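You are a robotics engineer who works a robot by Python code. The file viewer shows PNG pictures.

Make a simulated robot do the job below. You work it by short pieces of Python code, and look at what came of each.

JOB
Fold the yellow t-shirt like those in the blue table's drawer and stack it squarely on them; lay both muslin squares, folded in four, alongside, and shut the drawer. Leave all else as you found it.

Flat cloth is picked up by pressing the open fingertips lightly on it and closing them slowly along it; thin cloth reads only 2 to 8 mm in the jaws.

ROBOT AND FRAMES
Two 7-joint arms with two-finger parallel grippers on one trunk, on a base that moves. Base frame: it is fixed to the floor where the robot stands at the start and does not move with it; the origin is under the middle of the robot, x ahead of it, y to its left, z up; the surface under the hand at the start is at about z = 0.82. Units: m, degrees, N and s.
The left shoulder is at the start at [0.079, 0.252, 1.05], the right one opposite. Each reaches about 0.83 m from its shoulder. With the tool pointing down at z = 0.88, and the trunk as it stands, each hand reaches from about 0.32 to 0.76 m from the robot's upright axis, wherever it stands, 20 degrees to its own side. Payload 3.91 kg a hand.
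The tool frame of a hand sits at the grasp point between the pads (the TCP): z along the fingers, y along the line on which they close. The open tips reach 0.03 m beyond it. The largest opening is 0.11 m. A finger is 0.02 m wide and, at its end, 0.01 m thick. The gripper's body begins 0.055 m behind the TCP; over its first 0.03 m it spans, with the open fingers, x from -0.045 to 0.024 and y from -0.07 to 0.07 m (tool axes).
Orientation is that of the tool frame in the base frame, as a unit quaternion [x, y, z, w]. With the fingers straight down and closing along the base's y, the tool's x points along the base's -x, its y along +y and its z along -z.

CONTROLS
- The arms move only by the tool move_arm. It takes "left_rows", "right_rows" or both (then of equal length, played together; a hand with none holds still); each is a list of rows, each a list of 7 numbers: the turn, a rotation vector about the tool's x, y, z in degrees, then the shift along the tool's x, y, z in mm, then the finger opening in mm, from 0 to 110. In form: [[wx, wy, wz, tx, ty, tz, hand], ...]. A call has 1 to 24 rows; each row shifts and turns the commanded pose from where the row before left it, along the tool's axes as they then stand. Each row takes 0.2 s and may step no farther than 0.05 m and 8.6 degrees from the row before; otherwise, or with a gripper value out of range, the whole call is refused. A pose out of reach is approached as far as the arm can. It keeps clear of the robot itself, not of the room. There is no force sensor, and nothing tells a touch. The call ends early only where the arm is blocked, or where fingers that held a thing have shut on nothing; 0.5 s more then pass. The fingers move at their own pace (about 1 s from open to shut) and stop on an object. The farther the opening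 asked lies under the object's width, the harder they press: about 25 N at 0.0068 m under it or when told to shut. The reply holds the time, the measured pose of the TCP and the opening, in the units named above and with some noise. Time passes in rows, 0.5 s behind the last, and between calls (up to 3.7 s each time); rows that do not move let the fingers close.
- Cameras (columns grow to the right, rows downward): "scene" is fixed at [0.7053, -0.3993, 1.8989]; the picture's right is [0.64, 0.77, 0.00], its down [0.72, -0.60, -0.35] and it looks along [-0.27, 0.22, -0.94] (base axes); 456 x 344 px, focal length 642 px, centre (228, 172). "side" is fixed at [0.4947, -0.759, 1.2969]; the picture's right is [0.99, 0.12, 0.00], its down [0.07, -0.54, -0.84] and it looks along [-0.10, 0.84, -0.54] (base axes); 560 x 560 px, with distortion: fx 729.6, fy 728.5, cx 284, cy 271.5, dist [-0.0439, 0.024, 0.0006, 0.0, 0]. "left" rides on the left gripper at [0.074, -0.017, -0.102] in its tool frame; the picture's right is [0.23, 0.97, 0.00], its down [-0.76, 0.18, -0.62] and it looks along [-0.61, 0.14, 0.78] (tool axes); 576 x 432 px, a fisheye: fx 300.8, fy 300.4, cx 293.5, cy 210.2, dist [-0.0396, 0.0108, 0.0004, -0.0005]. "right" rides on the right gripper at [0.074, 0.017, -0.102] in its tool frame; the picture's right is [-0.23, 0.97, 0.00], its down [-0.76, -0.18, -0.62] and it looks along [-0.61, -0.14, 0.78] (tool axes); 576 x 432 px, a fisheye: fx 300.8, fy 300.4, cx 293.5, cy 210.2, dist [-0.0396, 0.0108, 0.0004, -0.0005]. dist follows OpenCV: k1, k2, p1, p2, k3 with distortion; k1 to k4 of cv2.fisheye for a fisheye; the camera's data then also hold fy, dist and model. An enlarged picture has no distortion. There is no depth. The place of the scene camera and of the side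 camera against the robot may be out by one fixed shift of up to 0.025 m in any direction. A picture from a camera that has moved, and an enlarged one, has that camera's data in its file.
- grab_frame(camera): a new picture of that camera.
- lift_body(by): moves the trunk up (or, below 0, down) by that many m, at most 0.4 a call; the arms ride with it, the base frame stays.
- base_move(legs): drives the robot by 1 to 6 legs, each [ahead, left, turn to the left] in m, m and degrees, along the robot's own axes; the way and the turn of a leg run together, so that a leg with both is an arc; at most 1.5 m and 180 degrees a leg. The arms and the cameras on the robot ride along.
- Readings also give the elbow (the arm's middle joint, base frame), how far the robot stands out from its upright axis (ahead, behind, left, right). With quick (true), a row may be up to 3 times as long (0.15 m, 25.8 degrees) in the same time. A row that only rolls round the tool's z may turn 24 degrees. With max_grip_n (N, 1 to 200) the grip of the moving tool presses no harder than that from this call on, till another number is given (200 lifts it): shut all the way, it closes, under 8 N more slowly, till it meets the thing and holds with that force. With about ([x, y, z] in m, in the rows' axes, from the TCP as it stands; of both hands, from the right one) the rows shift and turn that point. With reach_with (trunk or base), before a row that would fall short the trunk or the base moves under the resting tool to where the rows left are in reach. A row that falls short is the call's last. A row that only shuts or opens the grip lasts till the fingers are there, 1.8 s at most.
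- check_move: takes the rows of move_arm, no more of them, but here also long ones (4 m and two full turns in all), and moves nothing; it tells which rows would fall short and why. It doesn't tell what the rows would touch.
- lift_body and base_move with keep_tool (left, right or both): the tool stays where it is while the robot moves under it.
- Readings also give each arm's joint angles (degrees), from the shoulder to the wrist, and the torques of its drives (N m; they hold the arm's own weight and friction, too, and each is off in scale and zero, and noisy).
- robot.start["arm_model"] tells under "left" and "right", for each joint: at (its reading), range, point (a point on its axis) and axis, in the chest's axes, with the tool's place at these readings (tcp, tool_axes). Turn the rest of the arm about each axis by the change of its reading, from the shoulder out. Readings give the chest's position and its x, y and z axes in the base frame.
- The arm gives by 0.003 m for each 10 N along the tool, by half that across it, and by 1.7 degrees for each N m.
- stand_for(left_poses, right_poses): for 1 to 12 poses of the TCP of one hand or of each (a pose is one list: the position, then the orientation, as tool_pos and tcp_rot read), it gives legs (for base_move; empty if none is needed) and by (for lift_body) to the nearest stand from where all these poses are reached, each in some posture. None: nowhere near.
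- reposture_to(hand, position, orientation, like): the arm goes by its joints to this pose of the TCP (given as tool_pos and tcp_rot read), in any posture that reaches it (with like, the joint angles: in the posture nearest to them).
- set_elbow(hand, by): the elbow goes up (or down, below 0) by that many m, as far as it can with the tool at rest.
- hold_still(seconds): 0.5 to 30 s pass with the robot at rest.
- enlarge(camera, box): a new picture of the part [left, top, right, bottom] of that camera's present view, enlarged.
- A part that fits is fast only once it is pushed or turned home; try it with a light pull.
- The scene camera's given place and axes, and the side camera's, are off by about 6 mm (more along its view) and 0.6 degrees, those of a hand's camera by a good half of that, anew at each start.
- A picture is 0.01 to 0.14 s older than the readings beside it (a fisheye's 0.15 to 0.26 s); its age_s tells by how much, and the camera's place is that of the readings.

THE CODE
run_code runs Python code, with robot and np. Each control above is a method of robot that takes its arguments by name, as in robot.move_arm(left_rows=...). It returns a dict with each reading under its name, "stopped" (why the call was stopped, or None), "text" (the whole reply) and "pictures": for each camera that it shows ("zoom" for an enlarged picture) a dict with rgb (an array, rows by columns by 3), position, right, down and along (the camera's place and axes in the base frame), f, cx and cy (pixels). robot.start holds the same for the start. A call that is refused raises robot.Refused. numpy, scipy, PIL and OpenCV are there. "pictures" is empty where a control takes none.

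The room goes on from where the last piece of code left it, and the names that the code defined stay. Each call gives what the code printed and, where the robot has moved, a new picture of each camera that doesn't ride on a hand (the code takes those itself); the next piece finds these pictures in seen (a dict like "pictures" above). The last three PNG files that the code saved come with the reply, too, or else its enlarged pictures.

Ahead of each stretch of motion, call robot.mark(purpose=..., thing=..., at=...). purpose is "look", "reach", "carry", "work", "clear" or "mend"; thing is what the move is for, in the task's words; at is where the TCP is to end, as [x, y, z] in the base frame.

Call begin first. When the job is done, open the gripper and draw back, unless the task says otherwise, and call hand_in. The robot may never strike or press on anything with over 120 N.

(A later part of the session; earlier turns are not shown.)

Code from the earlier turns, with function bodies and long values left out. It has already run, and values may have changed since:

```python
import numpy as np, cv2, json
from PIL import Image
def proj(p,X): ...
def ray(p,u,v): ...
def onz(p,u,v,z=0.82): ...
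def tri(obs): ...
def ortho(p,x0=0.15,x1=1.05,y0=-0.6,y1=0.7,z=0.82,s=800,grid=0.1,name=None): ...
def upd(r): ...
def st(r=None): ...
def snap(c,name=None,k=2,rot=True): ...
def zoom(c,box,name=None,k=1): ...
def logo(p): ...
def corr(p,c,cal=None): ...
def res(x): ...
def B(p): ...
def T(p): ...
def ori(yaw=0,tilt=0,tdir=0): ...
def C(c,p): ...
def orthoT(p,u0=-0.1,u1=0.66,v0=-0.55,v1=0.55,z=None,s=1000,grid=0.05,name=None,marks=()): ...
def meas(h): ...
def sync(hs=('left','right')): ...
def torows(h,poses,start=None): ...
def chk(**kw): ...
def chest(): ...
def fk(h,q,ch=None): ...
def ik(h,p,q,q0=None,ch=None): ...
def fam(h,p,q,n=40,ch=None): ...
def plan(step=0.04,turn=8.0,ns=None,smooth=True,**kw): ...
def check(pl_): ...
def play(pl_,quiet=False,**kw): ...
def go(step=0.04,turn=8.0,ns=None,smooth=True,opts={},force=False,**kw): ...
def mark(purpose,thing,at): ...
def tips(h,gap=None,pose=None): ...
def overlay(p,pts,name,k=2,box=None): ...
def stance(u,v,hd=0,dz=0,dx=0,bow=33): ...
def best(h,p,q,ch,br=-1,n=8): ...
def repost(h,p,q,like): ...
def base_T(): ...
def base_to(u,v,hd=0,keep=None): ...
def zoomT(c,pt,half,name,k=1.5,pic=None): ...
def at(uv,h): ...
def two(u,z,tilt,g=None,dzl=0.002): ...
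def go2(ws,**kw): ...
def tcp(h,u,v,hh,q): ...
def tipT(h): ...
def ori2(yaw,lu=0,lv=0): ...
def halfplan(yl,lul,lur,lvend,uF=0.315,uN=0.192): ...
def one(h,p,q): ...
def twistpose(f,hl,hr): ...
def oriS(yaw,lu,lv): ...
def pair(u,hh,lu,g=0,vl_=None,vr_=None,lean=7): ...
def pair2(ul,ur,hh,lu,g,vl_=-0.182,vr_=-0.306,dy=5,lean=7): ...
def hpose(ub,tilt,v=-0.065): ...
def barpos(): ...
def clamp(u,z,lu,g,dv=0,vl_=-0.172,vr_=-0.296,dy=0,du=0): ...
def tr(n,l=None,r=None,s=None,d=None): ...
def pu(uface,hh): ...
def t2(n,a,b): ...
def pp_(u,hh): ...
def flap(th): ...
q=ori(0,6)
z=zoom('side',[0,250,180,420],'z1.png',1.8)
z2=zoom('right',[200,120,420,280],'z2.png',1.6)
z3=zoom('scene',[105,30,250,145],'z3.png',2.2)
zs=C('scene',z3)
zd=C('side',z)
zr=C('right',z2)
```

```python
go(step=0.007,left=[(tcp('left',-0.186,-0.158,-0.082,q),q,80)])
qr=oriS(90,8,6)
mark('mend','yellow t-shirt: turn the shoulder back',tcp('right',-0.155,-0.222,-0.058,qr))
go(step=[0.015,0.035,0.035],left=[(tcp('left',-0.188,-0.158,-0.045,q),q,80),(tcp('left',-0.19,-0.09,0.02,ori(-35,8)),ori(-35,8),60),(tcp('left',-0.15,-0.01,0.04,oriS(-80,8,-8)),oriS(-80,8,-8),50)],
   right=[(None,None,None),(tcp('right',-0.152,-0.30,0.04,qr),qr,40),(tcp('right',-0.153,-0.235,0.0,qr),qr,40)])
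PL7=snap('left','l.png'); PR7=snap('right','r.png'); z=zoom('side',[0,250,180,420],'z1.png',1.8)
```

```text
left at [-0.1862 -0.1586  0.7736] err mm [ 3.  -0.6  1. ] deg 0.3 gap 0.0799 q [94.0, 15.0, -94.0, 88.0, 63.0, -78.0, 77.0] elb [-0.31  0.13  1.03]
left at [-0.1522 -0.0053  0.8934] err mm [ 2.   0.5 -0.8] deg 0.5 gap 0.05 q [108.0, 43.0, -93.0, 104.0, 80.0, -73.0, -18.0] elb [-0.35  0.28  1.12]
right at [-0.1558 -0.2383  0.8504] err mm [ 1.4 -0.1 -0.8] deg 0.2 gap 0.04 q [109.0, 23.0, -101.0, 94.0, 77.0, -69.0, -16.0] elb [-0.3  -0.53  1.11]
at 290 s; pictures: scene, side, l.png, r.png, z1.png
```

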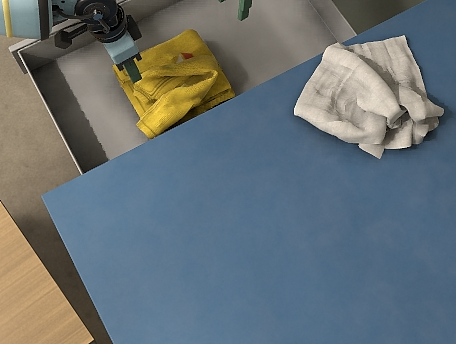

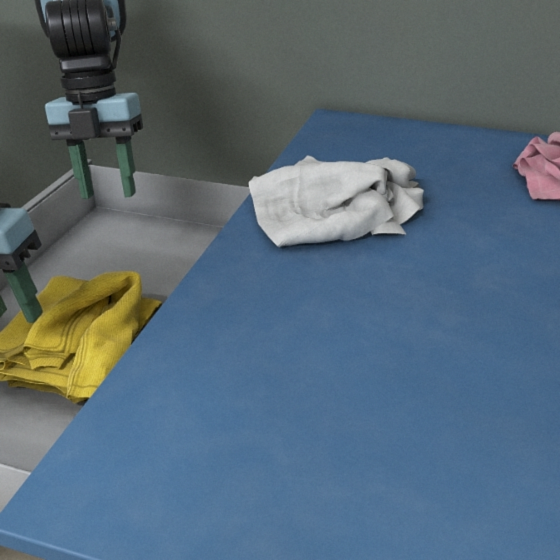

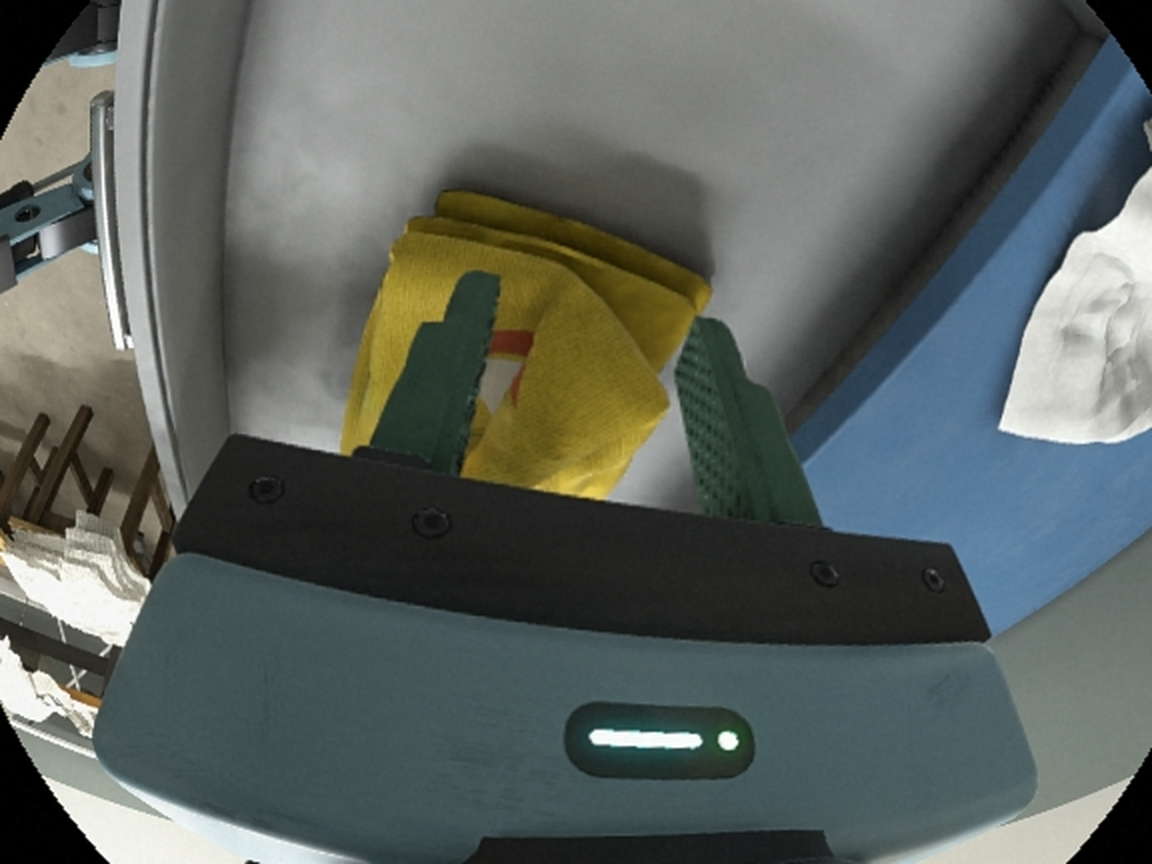

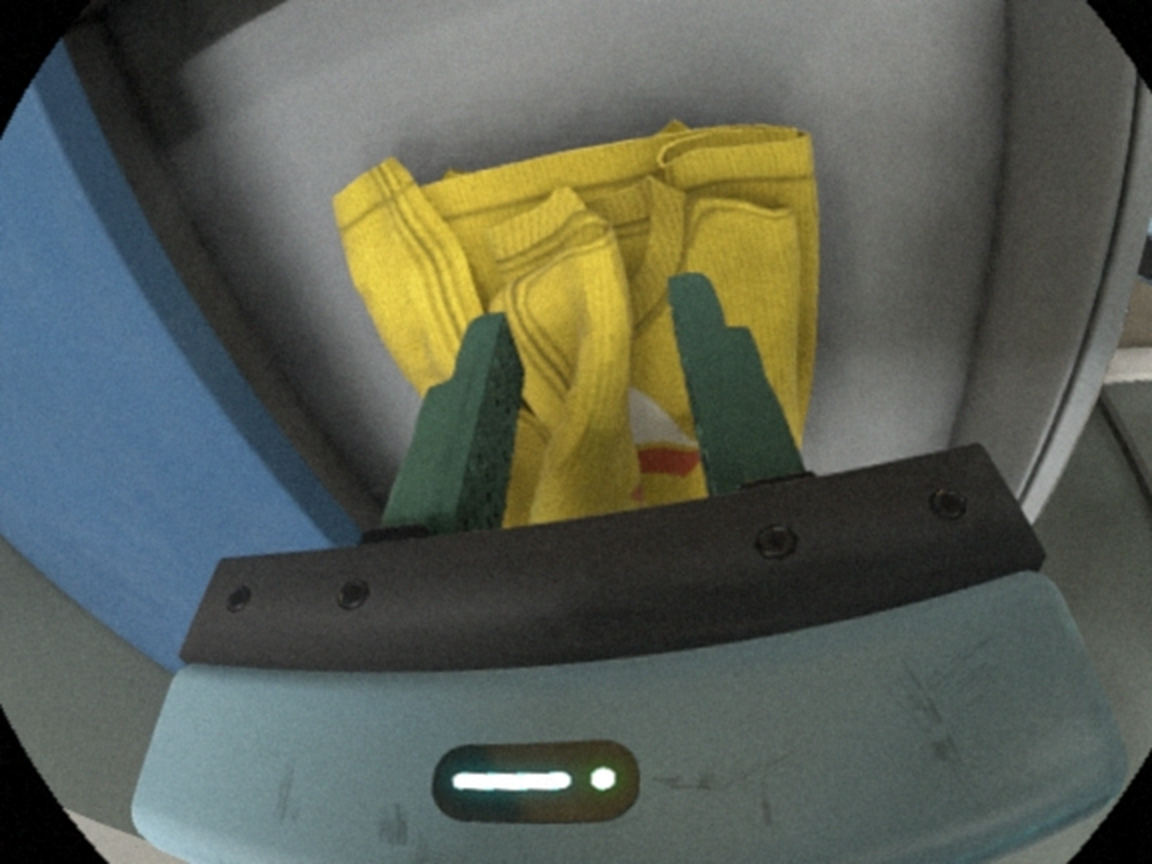

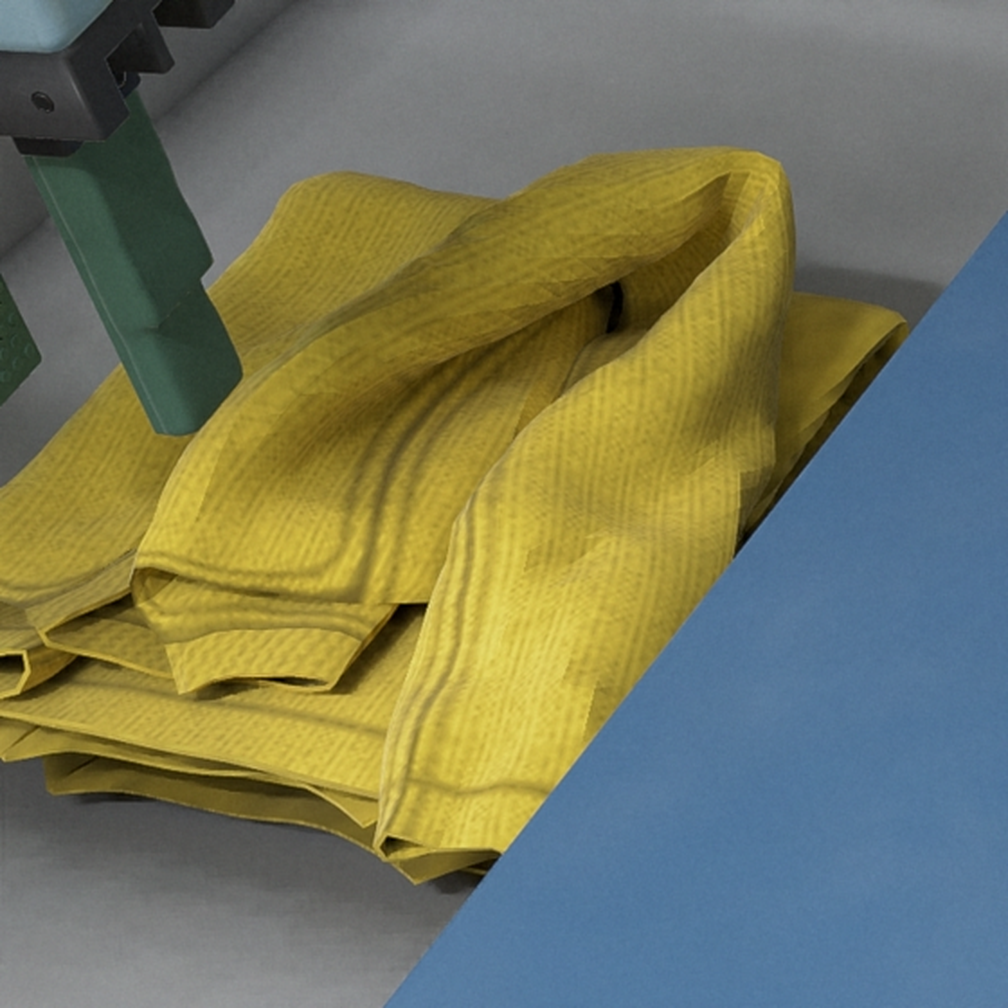

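```python
zs0=zoom('scene',[100,20,245,145],'z3.png',2.2); zr0=zoom('right',[150,40,430,270],'z2.png',1.8)
orthoT(C('scene',zs0),-0.24,0.0,-0.30,-0.03,s=3000,z=0.765,grid=0.02,name='o1.png');
```

```text
at 290 s; pictures: z3.png, z2.png, o1.png
```

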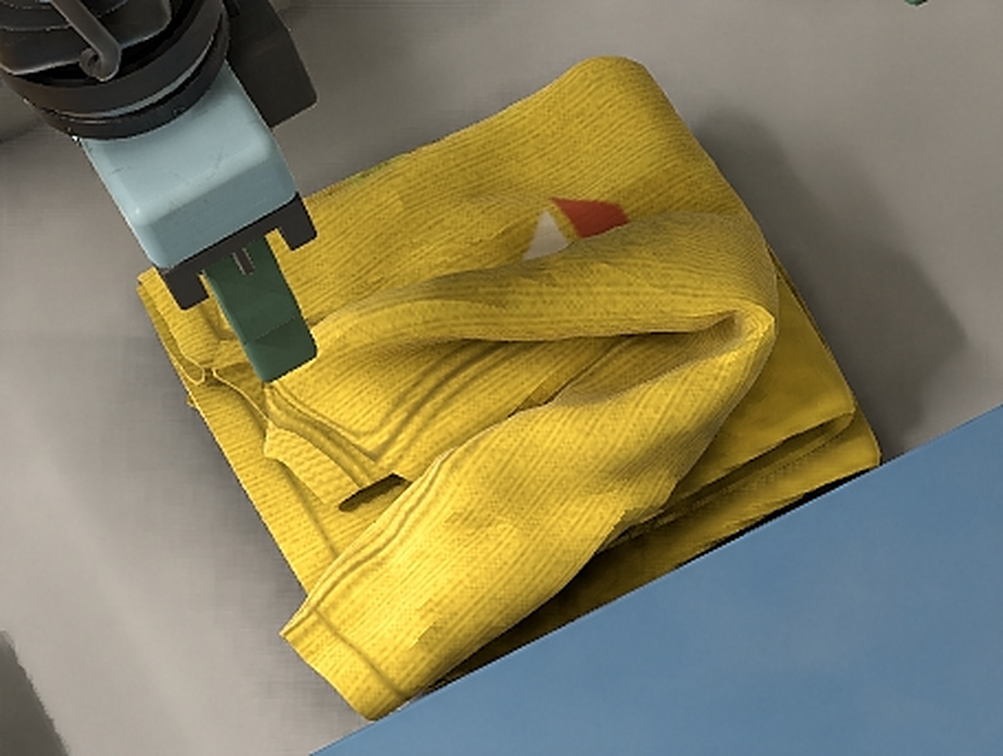

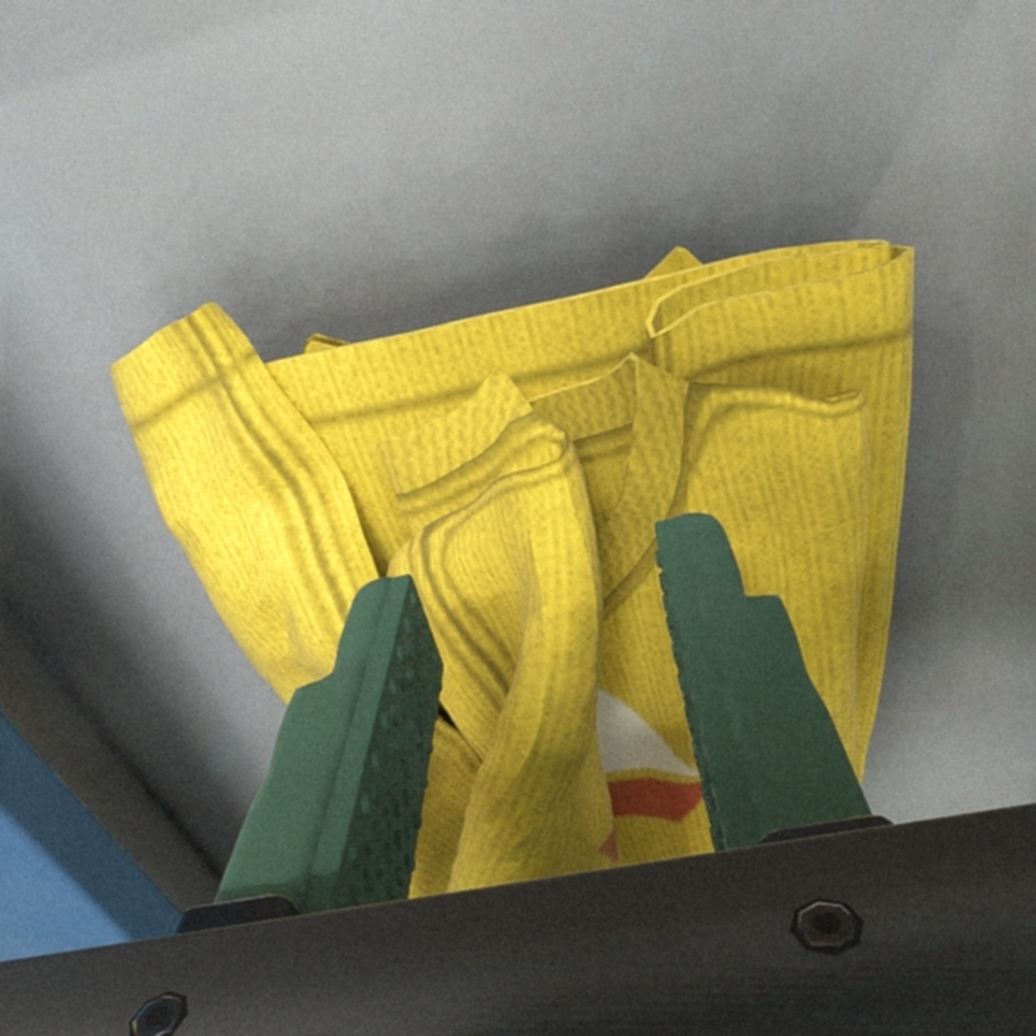

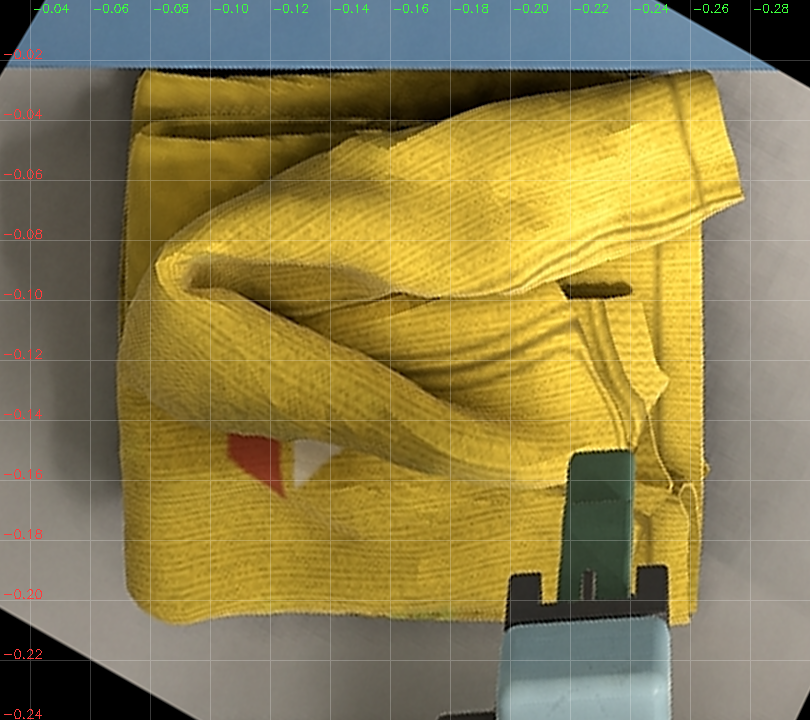

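```python
zs=C('scene',zs0); zd=C('side',z); zr=C('right',zr0)
S=lambda x,y:(zs,x/2.2,y/2.2); D=lambda x,y:(zd,x/1.8,y/1.8); Rr=lambda x,y:(zr,x/1.8,y/1.8)
for k,o in {'shoulder':[D(134,572),Rr(566,440)],
            'collar tip':[S(264,455),D(179,693),Rr(497,376)],
            'near collar tip':[S(215,369),D(47,644),Rr(634,355)],
            'flap corner':[S(280,633),D(376,850),Rr(208,303)],
            'flap outer':[S(372,718),Rr(111,368)],
            'near hem':[S(139,283),Rr(912,250)],
            'hull corner':[S(552,199),Rr(704,780)],
            'foldend corner':[S(772,322),D(780,162)],
            'top model far-left':[S(853,412),D(905,320)]}.items():
    x=tri(o); print(k,np.round(T(x[0]),4),np.round(x[1],4))
```

```text
shoulder [-0.1502 -0.2403  0.7733] [0.0001 0.0001]
collar tip [-0.1347 -0.2505  0.7535] [0.0019 0.002  0.0029]
near collar tip [-0.1656 -0.2517  0.7609] [0.0007 0.0016 0.0022]
flap corner [-0.075  -0.275   0.7478] [0.001  0.0016 0.0025]
flap outer [-0.0367 -0.2621  0.7396] [0.0008 0.0008]
near hem [-0.2171 -0.2565  0.7483] [0.0024 0.0024]
hull corner [-0.1658 -0.1244  0.7645] [0.0001 0.0001]
foldend corner [-0.0715 -0.0922  0.7987] [0.0007 0.0007]
top model far-left [-0.0558 -0.0704  0.7426] [0.0008 0.0008]
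at 290 s; pictures: none, as the robot has not moved
```

```python
qr=oriS(90,8,3)
go(step=[0.025,0.012],right=[(tcp('right',-0.149,-0.222,-0.025,qr),qr,36),(tcp('right',-0.149,-0.222,-0.058,qr),qr,36)])
z1=zoom('right',[180,60,440,260],'z1.png',1.4)
go(step=0.006,ns=[5,1],smooth=False,right=[(tcp('right',-0.159,-0.222,-0.059,qr),qr,0),(None,None,0)])
z1=zoom('right',[180,60,440,260],'z2.png',1.4); z=zoom('side',[0,250,180,420],'z3.png',1.6)
```

```text
right at [-0.1517 -0.2235  0.7923] err mm [ 1.4  0.1 -1.1] deg 0.2 gap 0.0338 q [104.0, 17.0, -104.0, 86.0, 72.0, -67.0, -16.0] elb [-0.3  -0.5   1.08]
right at [-0.1611 -0.2238  0.7918] err mm [ 2.  -0.2 -0.6] deg 0.2 gap 0.0036 q [104.0, 17.0, -105.0, 88.0, 72.0, -67.0, -14.0] elb [-0.3  -0.5   1.08]
at 294 s; pictures: scene, side, z1.png, z2.png, z3.png
```

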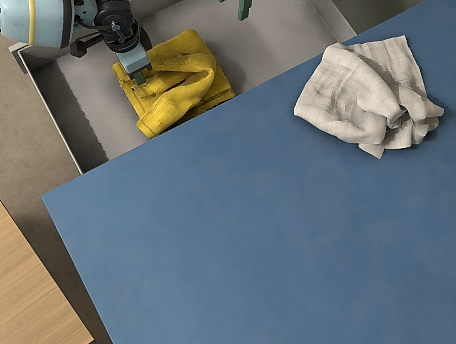

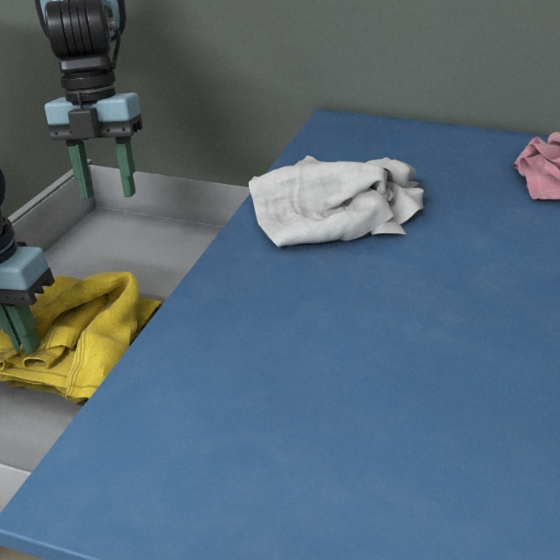

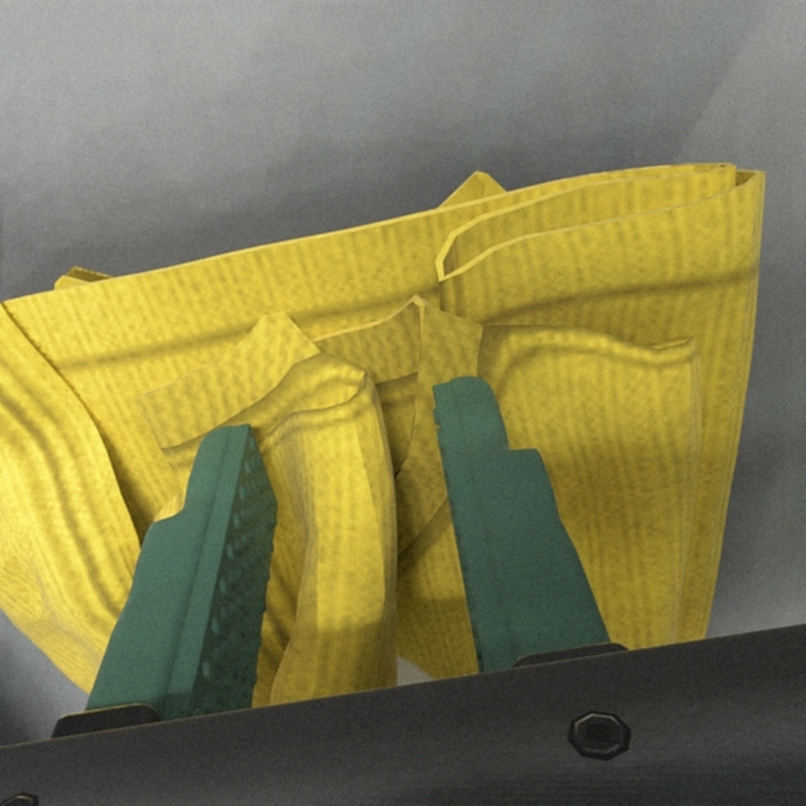

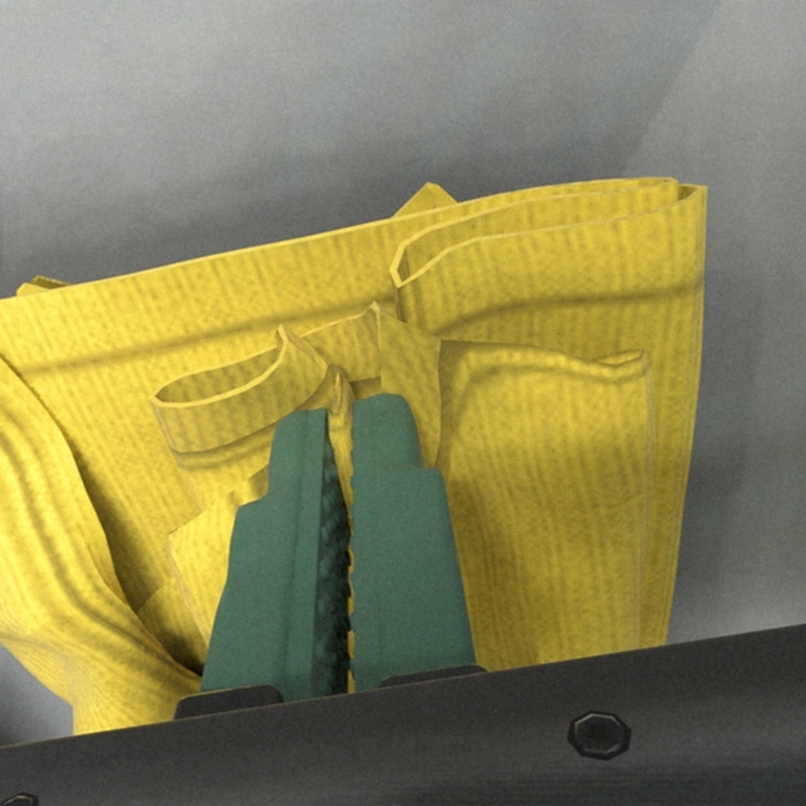

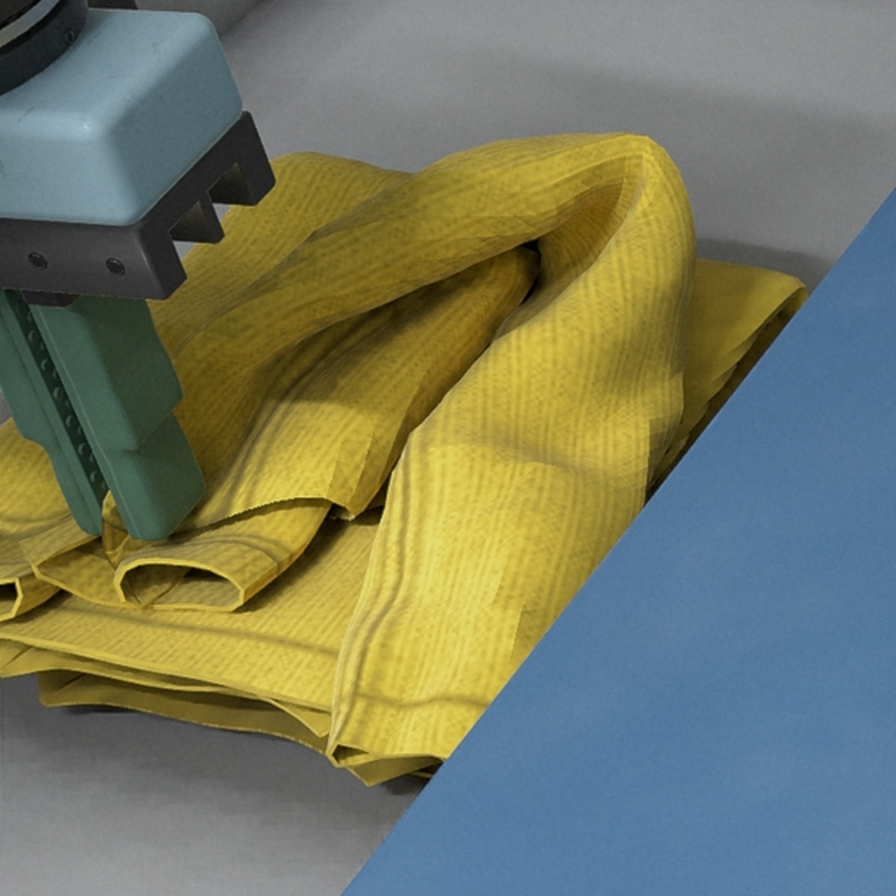

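```python
def pg_(u,v,hh,t,g=0,ln=3):
    q=oriS(90,t,ln); return (tcp('right',u,v,hh,q),q,g)
mark('mend','yellow t-shirt: turn the shoulder back',pg_(-0.053,-0.21,-0.04,-14)[0])
go(step=0.018,right=[pg_(-0.153,-0.222,-0.028,6),pg_(-0.120,-0.220,-0.002,-2),pg_(-0.078,-0.214,-0.012,-10)])
PL7=snap('left','l.png'); PR7=snap('right','r.png'); z=zoom('side',[0,250,180,420],'z3.png',1.6)
```

```text
right at [-0.0717 -0.2153  0.8382] err mm [ 1.1  0.3 -1. ] deg 0.2 gap 0.0036 q [104.0, -1.0, -94.0, 38.0, 95.0, -85.0, -51.0] elb [-0.29 -0.4   1.09]
at 298 s; pictures: scene, side, l.png, r.png, z3.png
```

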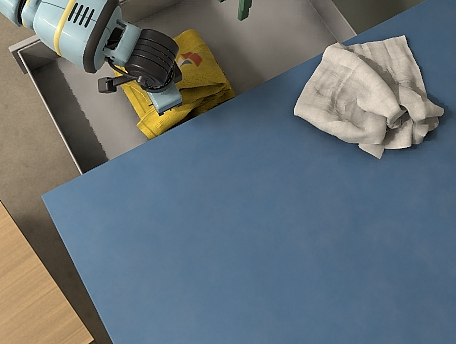

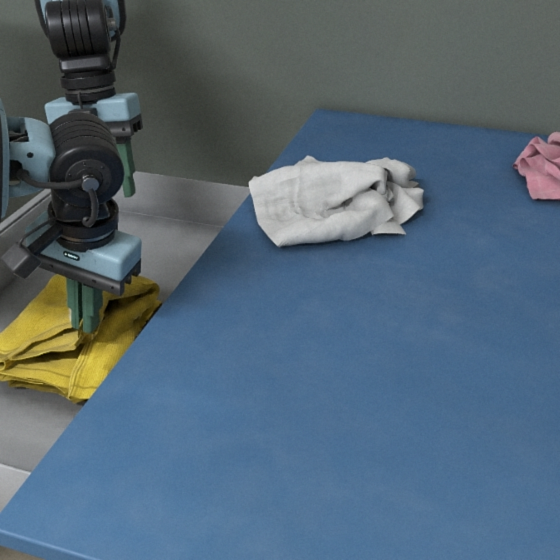

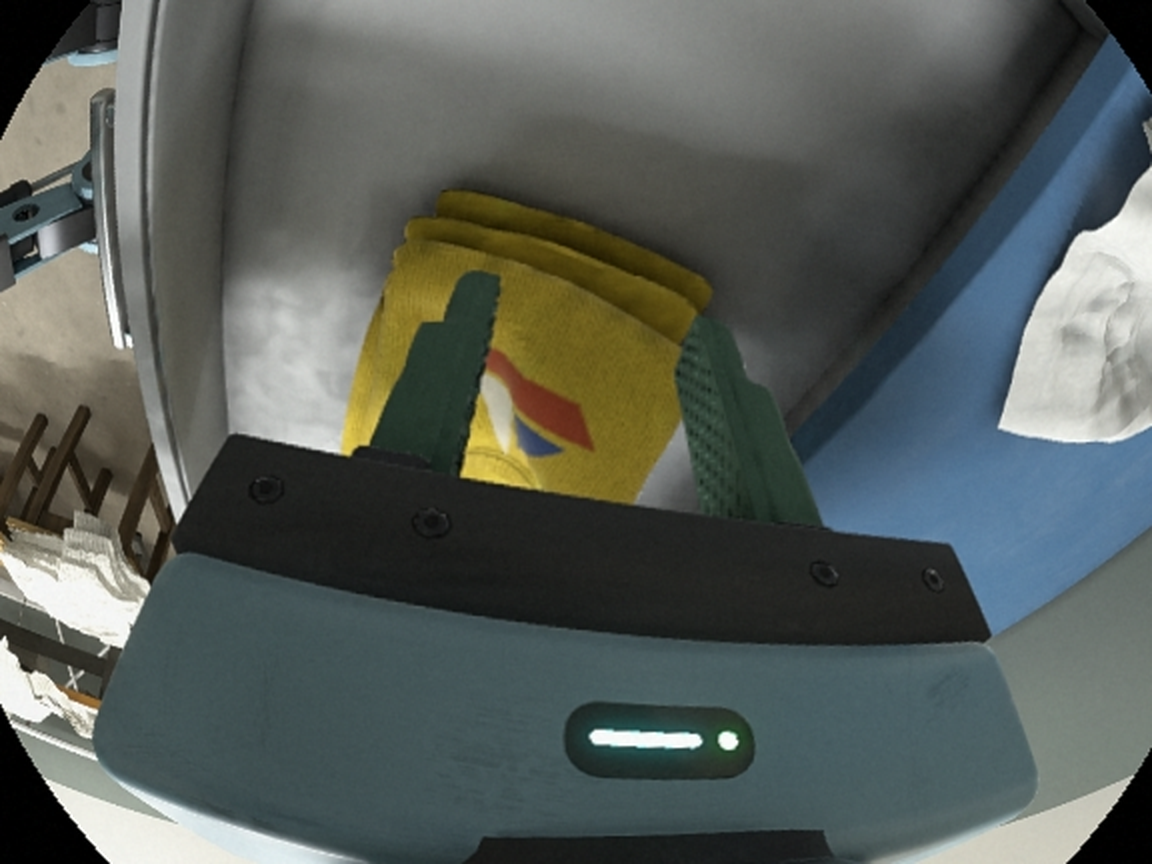

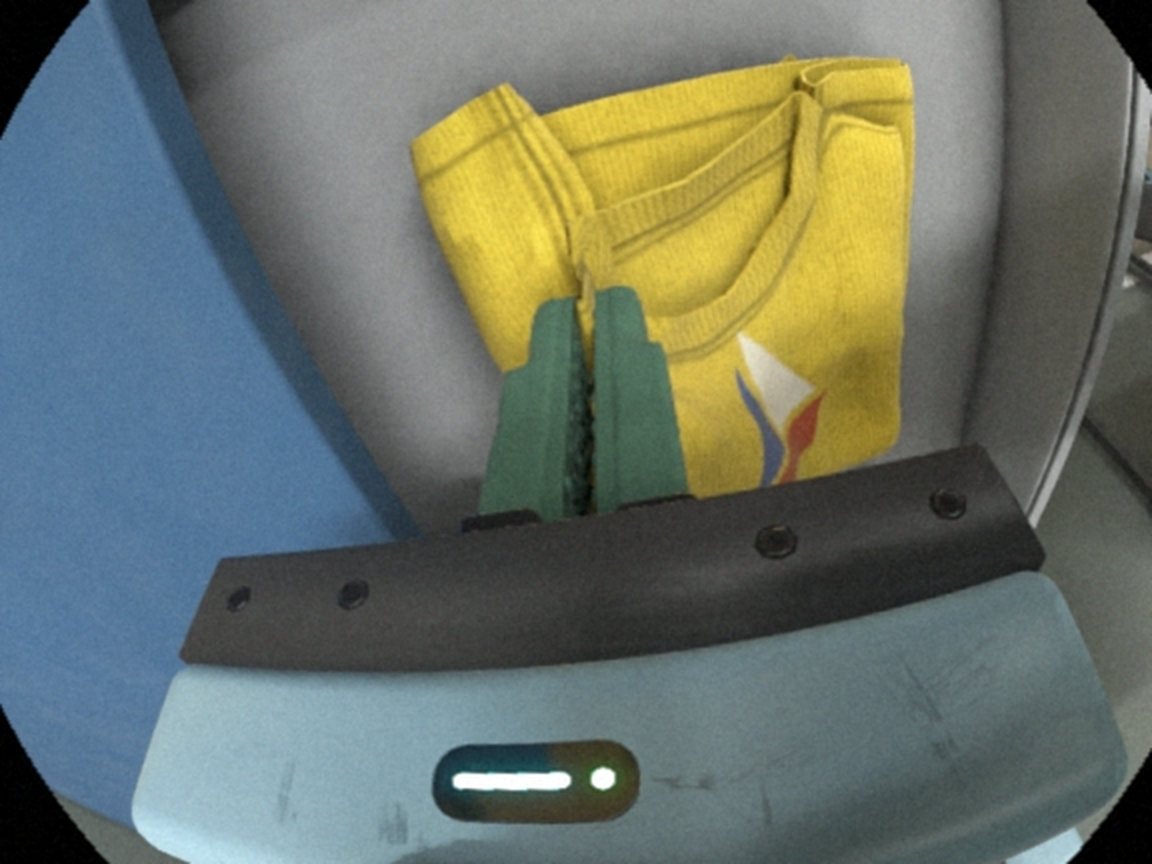

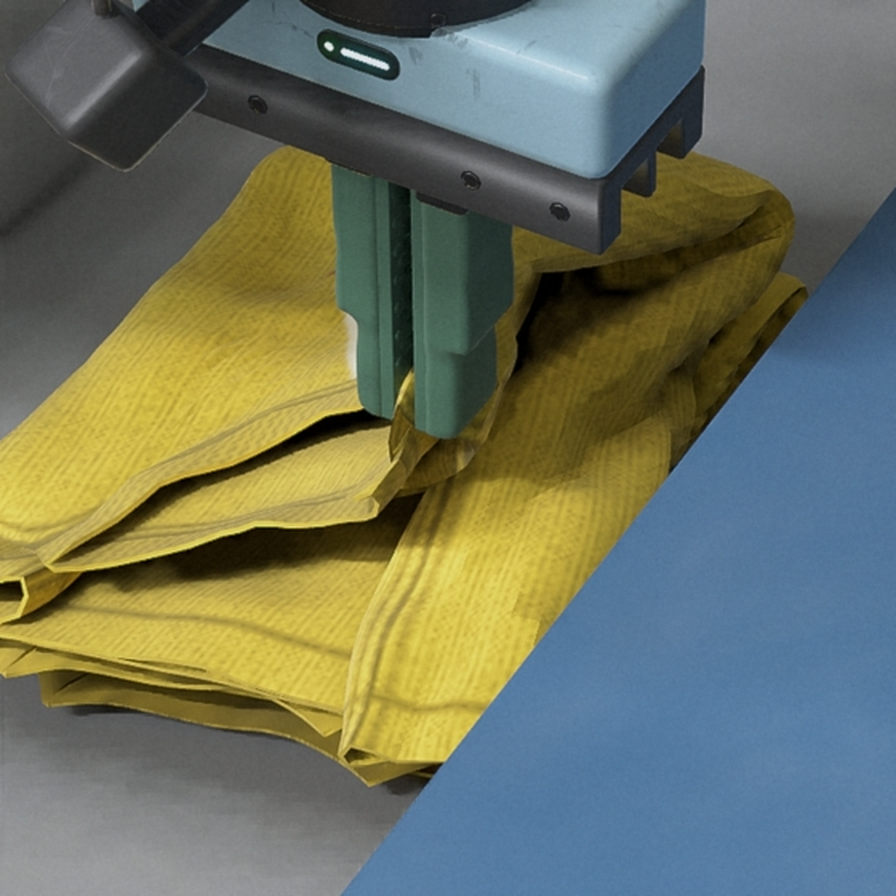

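```python
W=[pg_(-0.061,-0.214,-0.027,-7),pg_(-0.055,-0.214,-0.043,-5),pg_(-0.052,-0.214,-0.041,-5,15),pg_(-0.042,-0.214,-0.033,-3,15),pg_(-0.040,-0.218,-0.008,0,15),pg_(-0.09,-0.33,0.07,10,30)]
t=check(plan(step=0.02,right=W)); print(t)
if 'every' in t:
    go(step=[0.012,0.012],right=W[:2])
    mark('clear','yellow t-shirt',W[-1][0])
    go(step=[0.01,0.01,0.015,0.04],ns=[2,2,2,3],right=W[2:])
    PL7=snap('left','l.png'); z=zoom('side',[0,250,180,420],'z3.png',1.6); zs0=zoom('scene',[100,20,245,145])
    orthoT(C('scene',zs0),-0.24,0.0,-0.30,-0.03,s=3000,z=0.76,grid=0.02,name='o1.png');
```

```text
every row is in reach
right at [-0.0505 -0.2149  0.8076] err mm [ 1.9  0.6 -0.9] deg 0.3 gap 0.0036 q [101.0, -6.0, -94.0, 28.0, 92.0, -79.0, -57.0] elb [-0.3  -0.37  1.07]
right at [-0.0941 -0.3317  0.9209] err mm [ 1.1 -0.1 -0.3] deg 0.3 gap 0.0295 q [116.0, 32.0, -99.0, 90.0, 84.0, -73.0, -31.0] elb [-0.32 -0.58  1.15]
at 303 s; pictures: scene, side, l.png, z3.png, o1.png
```

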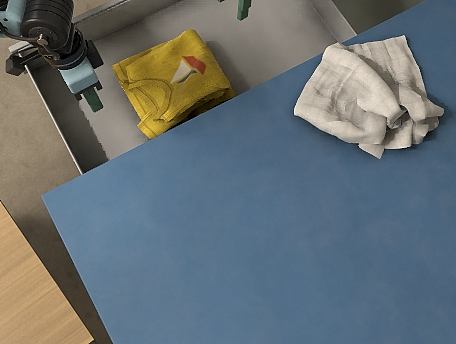

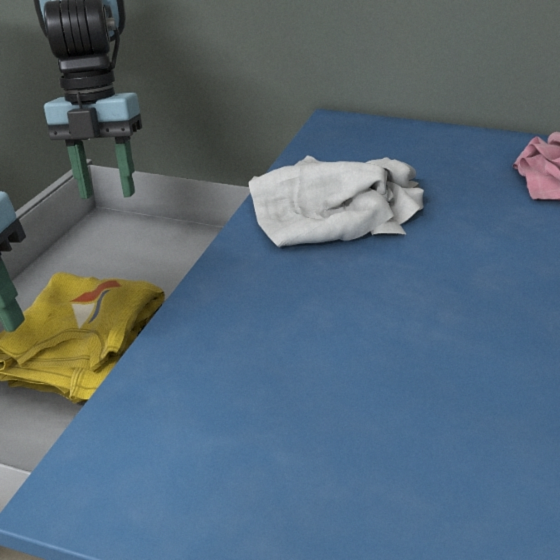

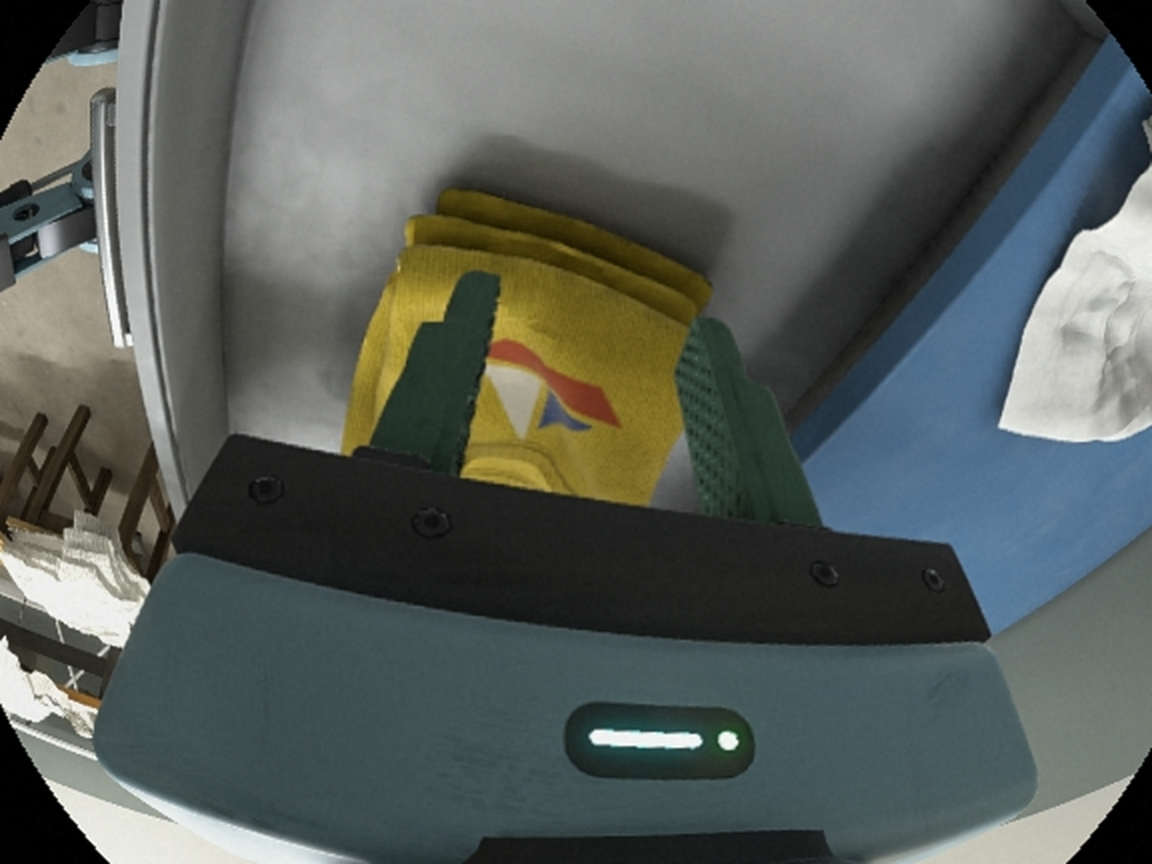

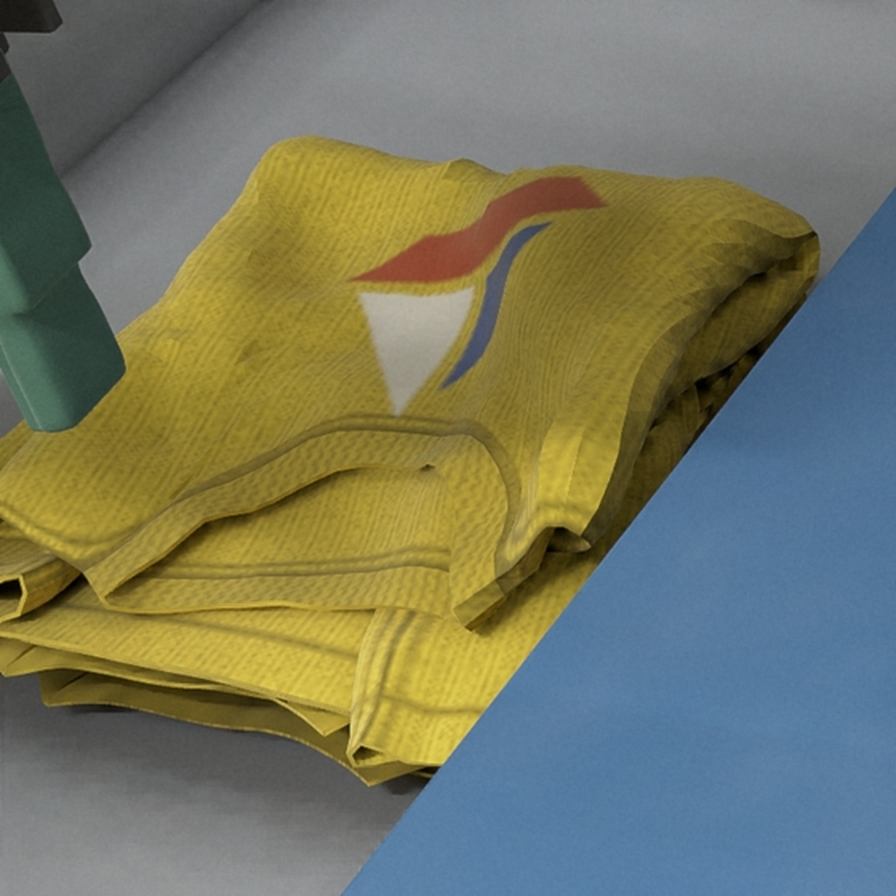

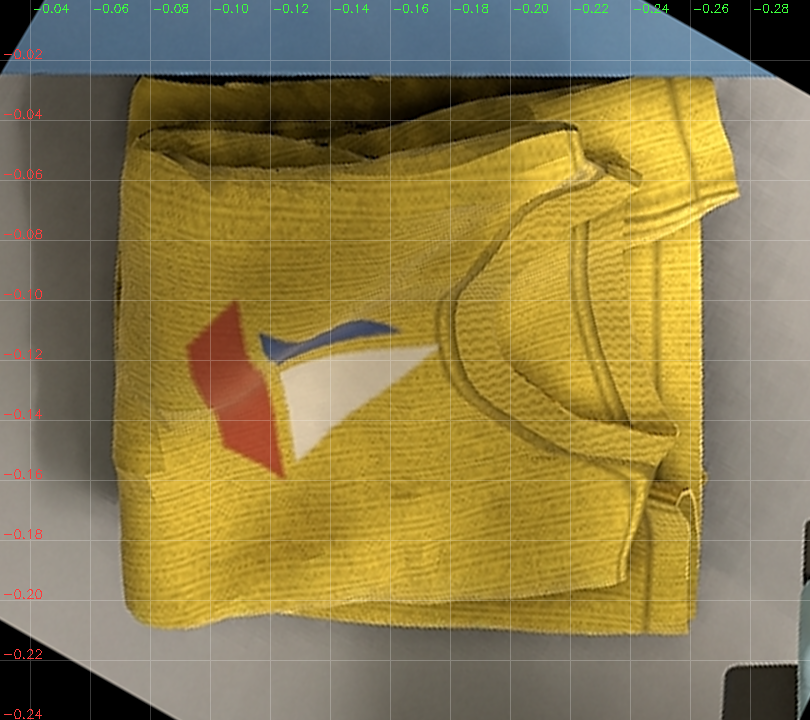

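```python
zl=zoom('left',[160,70,400,270],'z2.png',1.8); zr0=zoom('right',[130,110,430,290],'z1.png',1.8)
Image.fromarray(zs0['rgb']).resize((int(456*2.2),int(344*2.2)),Image.LANCZOS).save('z3.png')
```

```text
at 303 s; pictures: z2.png, z1.png, z3.png
```

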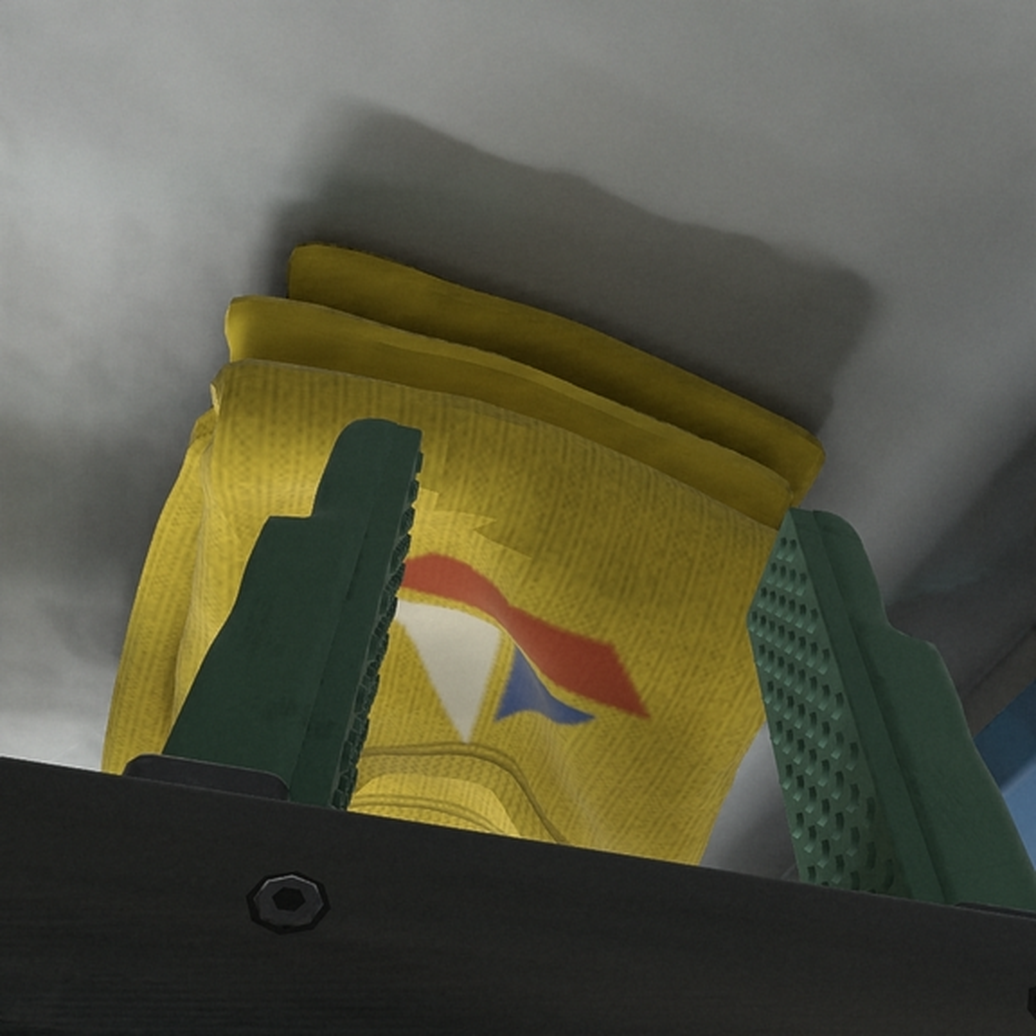

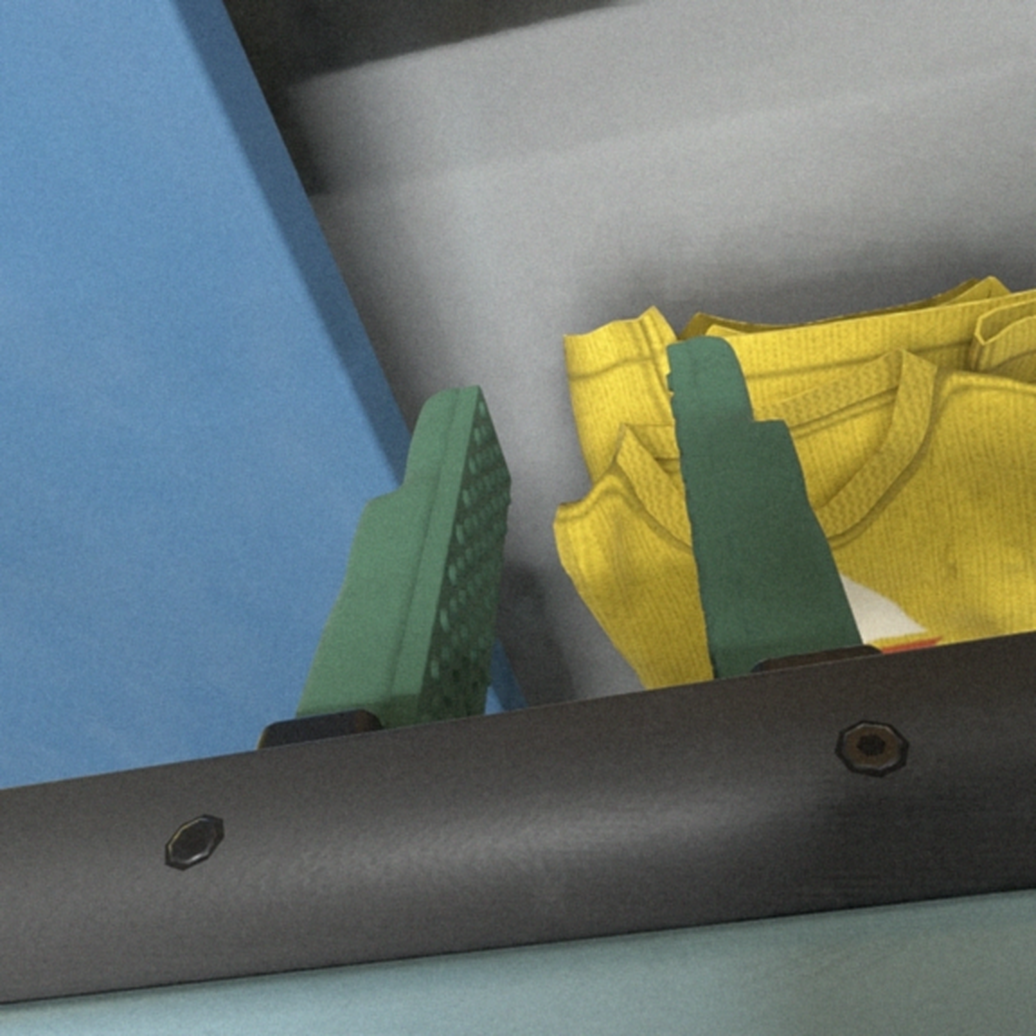

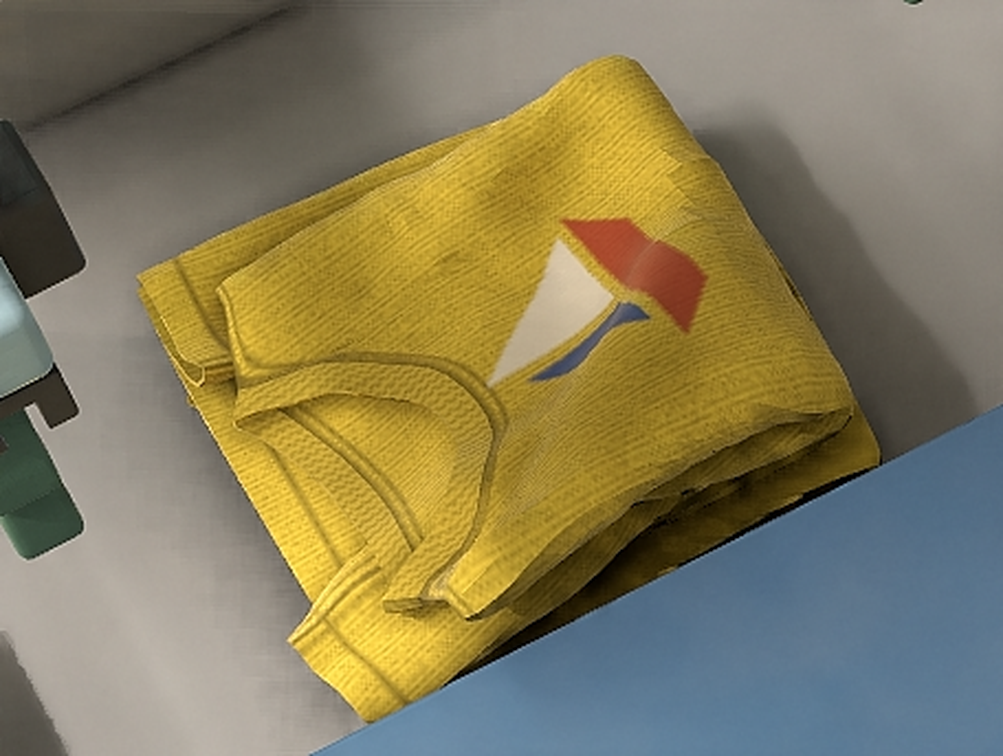

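```python
zs=C('scene',zs0); zd=C('side',z); zl_=C('left',zl)
S=lambda x,y:(zs,x/2.2,y/2.2); D=lambda x,y:(zd,x/1.6,y/1.6); Lf=lambda x,y:(zl_,x/1.8,y/1.8)
for k,o in {'hull far':[S(688,334),D(608,206),Lf(651,716)],'hull far low':[S(708,277),D(582,177),Lf(612,643)],
            'blue far':[S(650,317),D(553,224),Lf(595,717)],'blue tip':[S(530,380),D(441,390),Lf(495,721)],
            'white tip':[S(487,386),D(398,414),Lf(467,740)],'white mid':[S(615,297),D(475,288),Lf(501,628)],'hull near':[S(561,220),D(351,281)],
            'shoulder':[S(472,617),D(590,540)],'foldend':[S(851,412),D(818,233)],'collar far':[S(385,604),D(455,612)]}.items():
    x=tri(o); print(k,np.round(T(x[0]),4),np.round(x[1],4))
```

```text
hull far [-0.0832 -0.1154  0.792 ] [0.001  0.0021 0.0029]
hull far low [-0.1011 -0.0982  0.7867] [0.001  0.0016 0.0025]
blue far [-0.0957 -0.1228  0.7892] [0.0011 0.0017 0.0028]
blue tip [-0.1091 -0.1626  0.7615] [0.0009 0.0021 0.003 ]
white tip [-0.1142 -0.1752  0.761 ] [0.0017 0.0021 0.0035]
white mid [-0.1215 -0.1233  0.7638] [0.001  0.0021 0.0031]
hull near [-0.1608 -0.1244  0.7585] [0.0003 0.0003]
shoulder [-0.0351 -0.223   0.7779] [0. 0.]
foldend [-0.0458 -0.0774  0.7661] [0.0012 0.0012]
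collar far [-0.0591 -0.2439  0.7669] [0.0009 0.0009]
at 303 s; pictures: none, as the robot has not moved
```

```python
q=ori(0,12)
mark('mend','yellow t-shirt: pat it flat',tcp('left',-0.080,-0.125,-0.078,q))
go(step=[0.035,0.014],left=[(tcp('left',-0.084,-0.122,-0.005,q),q,30),(tcp('left',-0.080,-0.125,-0.078,q),q,30)])
print(tipT('left'))
z=zoom('side',[0,250,180,420],'z1.png',1.4)
go(step=[0.015,0.02],left=[(tcp('left',-0.082,-0.125,-0.045,q),q,30),(tcp('left',-0.105,-0.15,0.01,q),q,70)])
z=zoom('side',[0,250,180,420],'z2.png',1.4); PR7=snap('right','r.png')
```

```text
left at [-0.0842 -0.1254  0.7775] err mm [ 2.  -0.4  1.4] deg 0.4 gap 0.0288 q [96.0, 13.0, -93.0, 69.0, 64.0, -71.0, 62.0] elb [-0.3   0.11  1.04]
[-0.07816714 -0.12544669 -0.07668191]
left at [-0.1094 -0.15    0.8637] err mm [ 1.9 -0.  -0.4] deg 0.4 gap 0.0698 q [103.0, 14.0, -90.0, 81.0, 68.0, -81.0, 69.0] elb [-0.29  0.12  1.08]
at 308 s; pictures: scene, side, z1.png, z2.png, r.png
```

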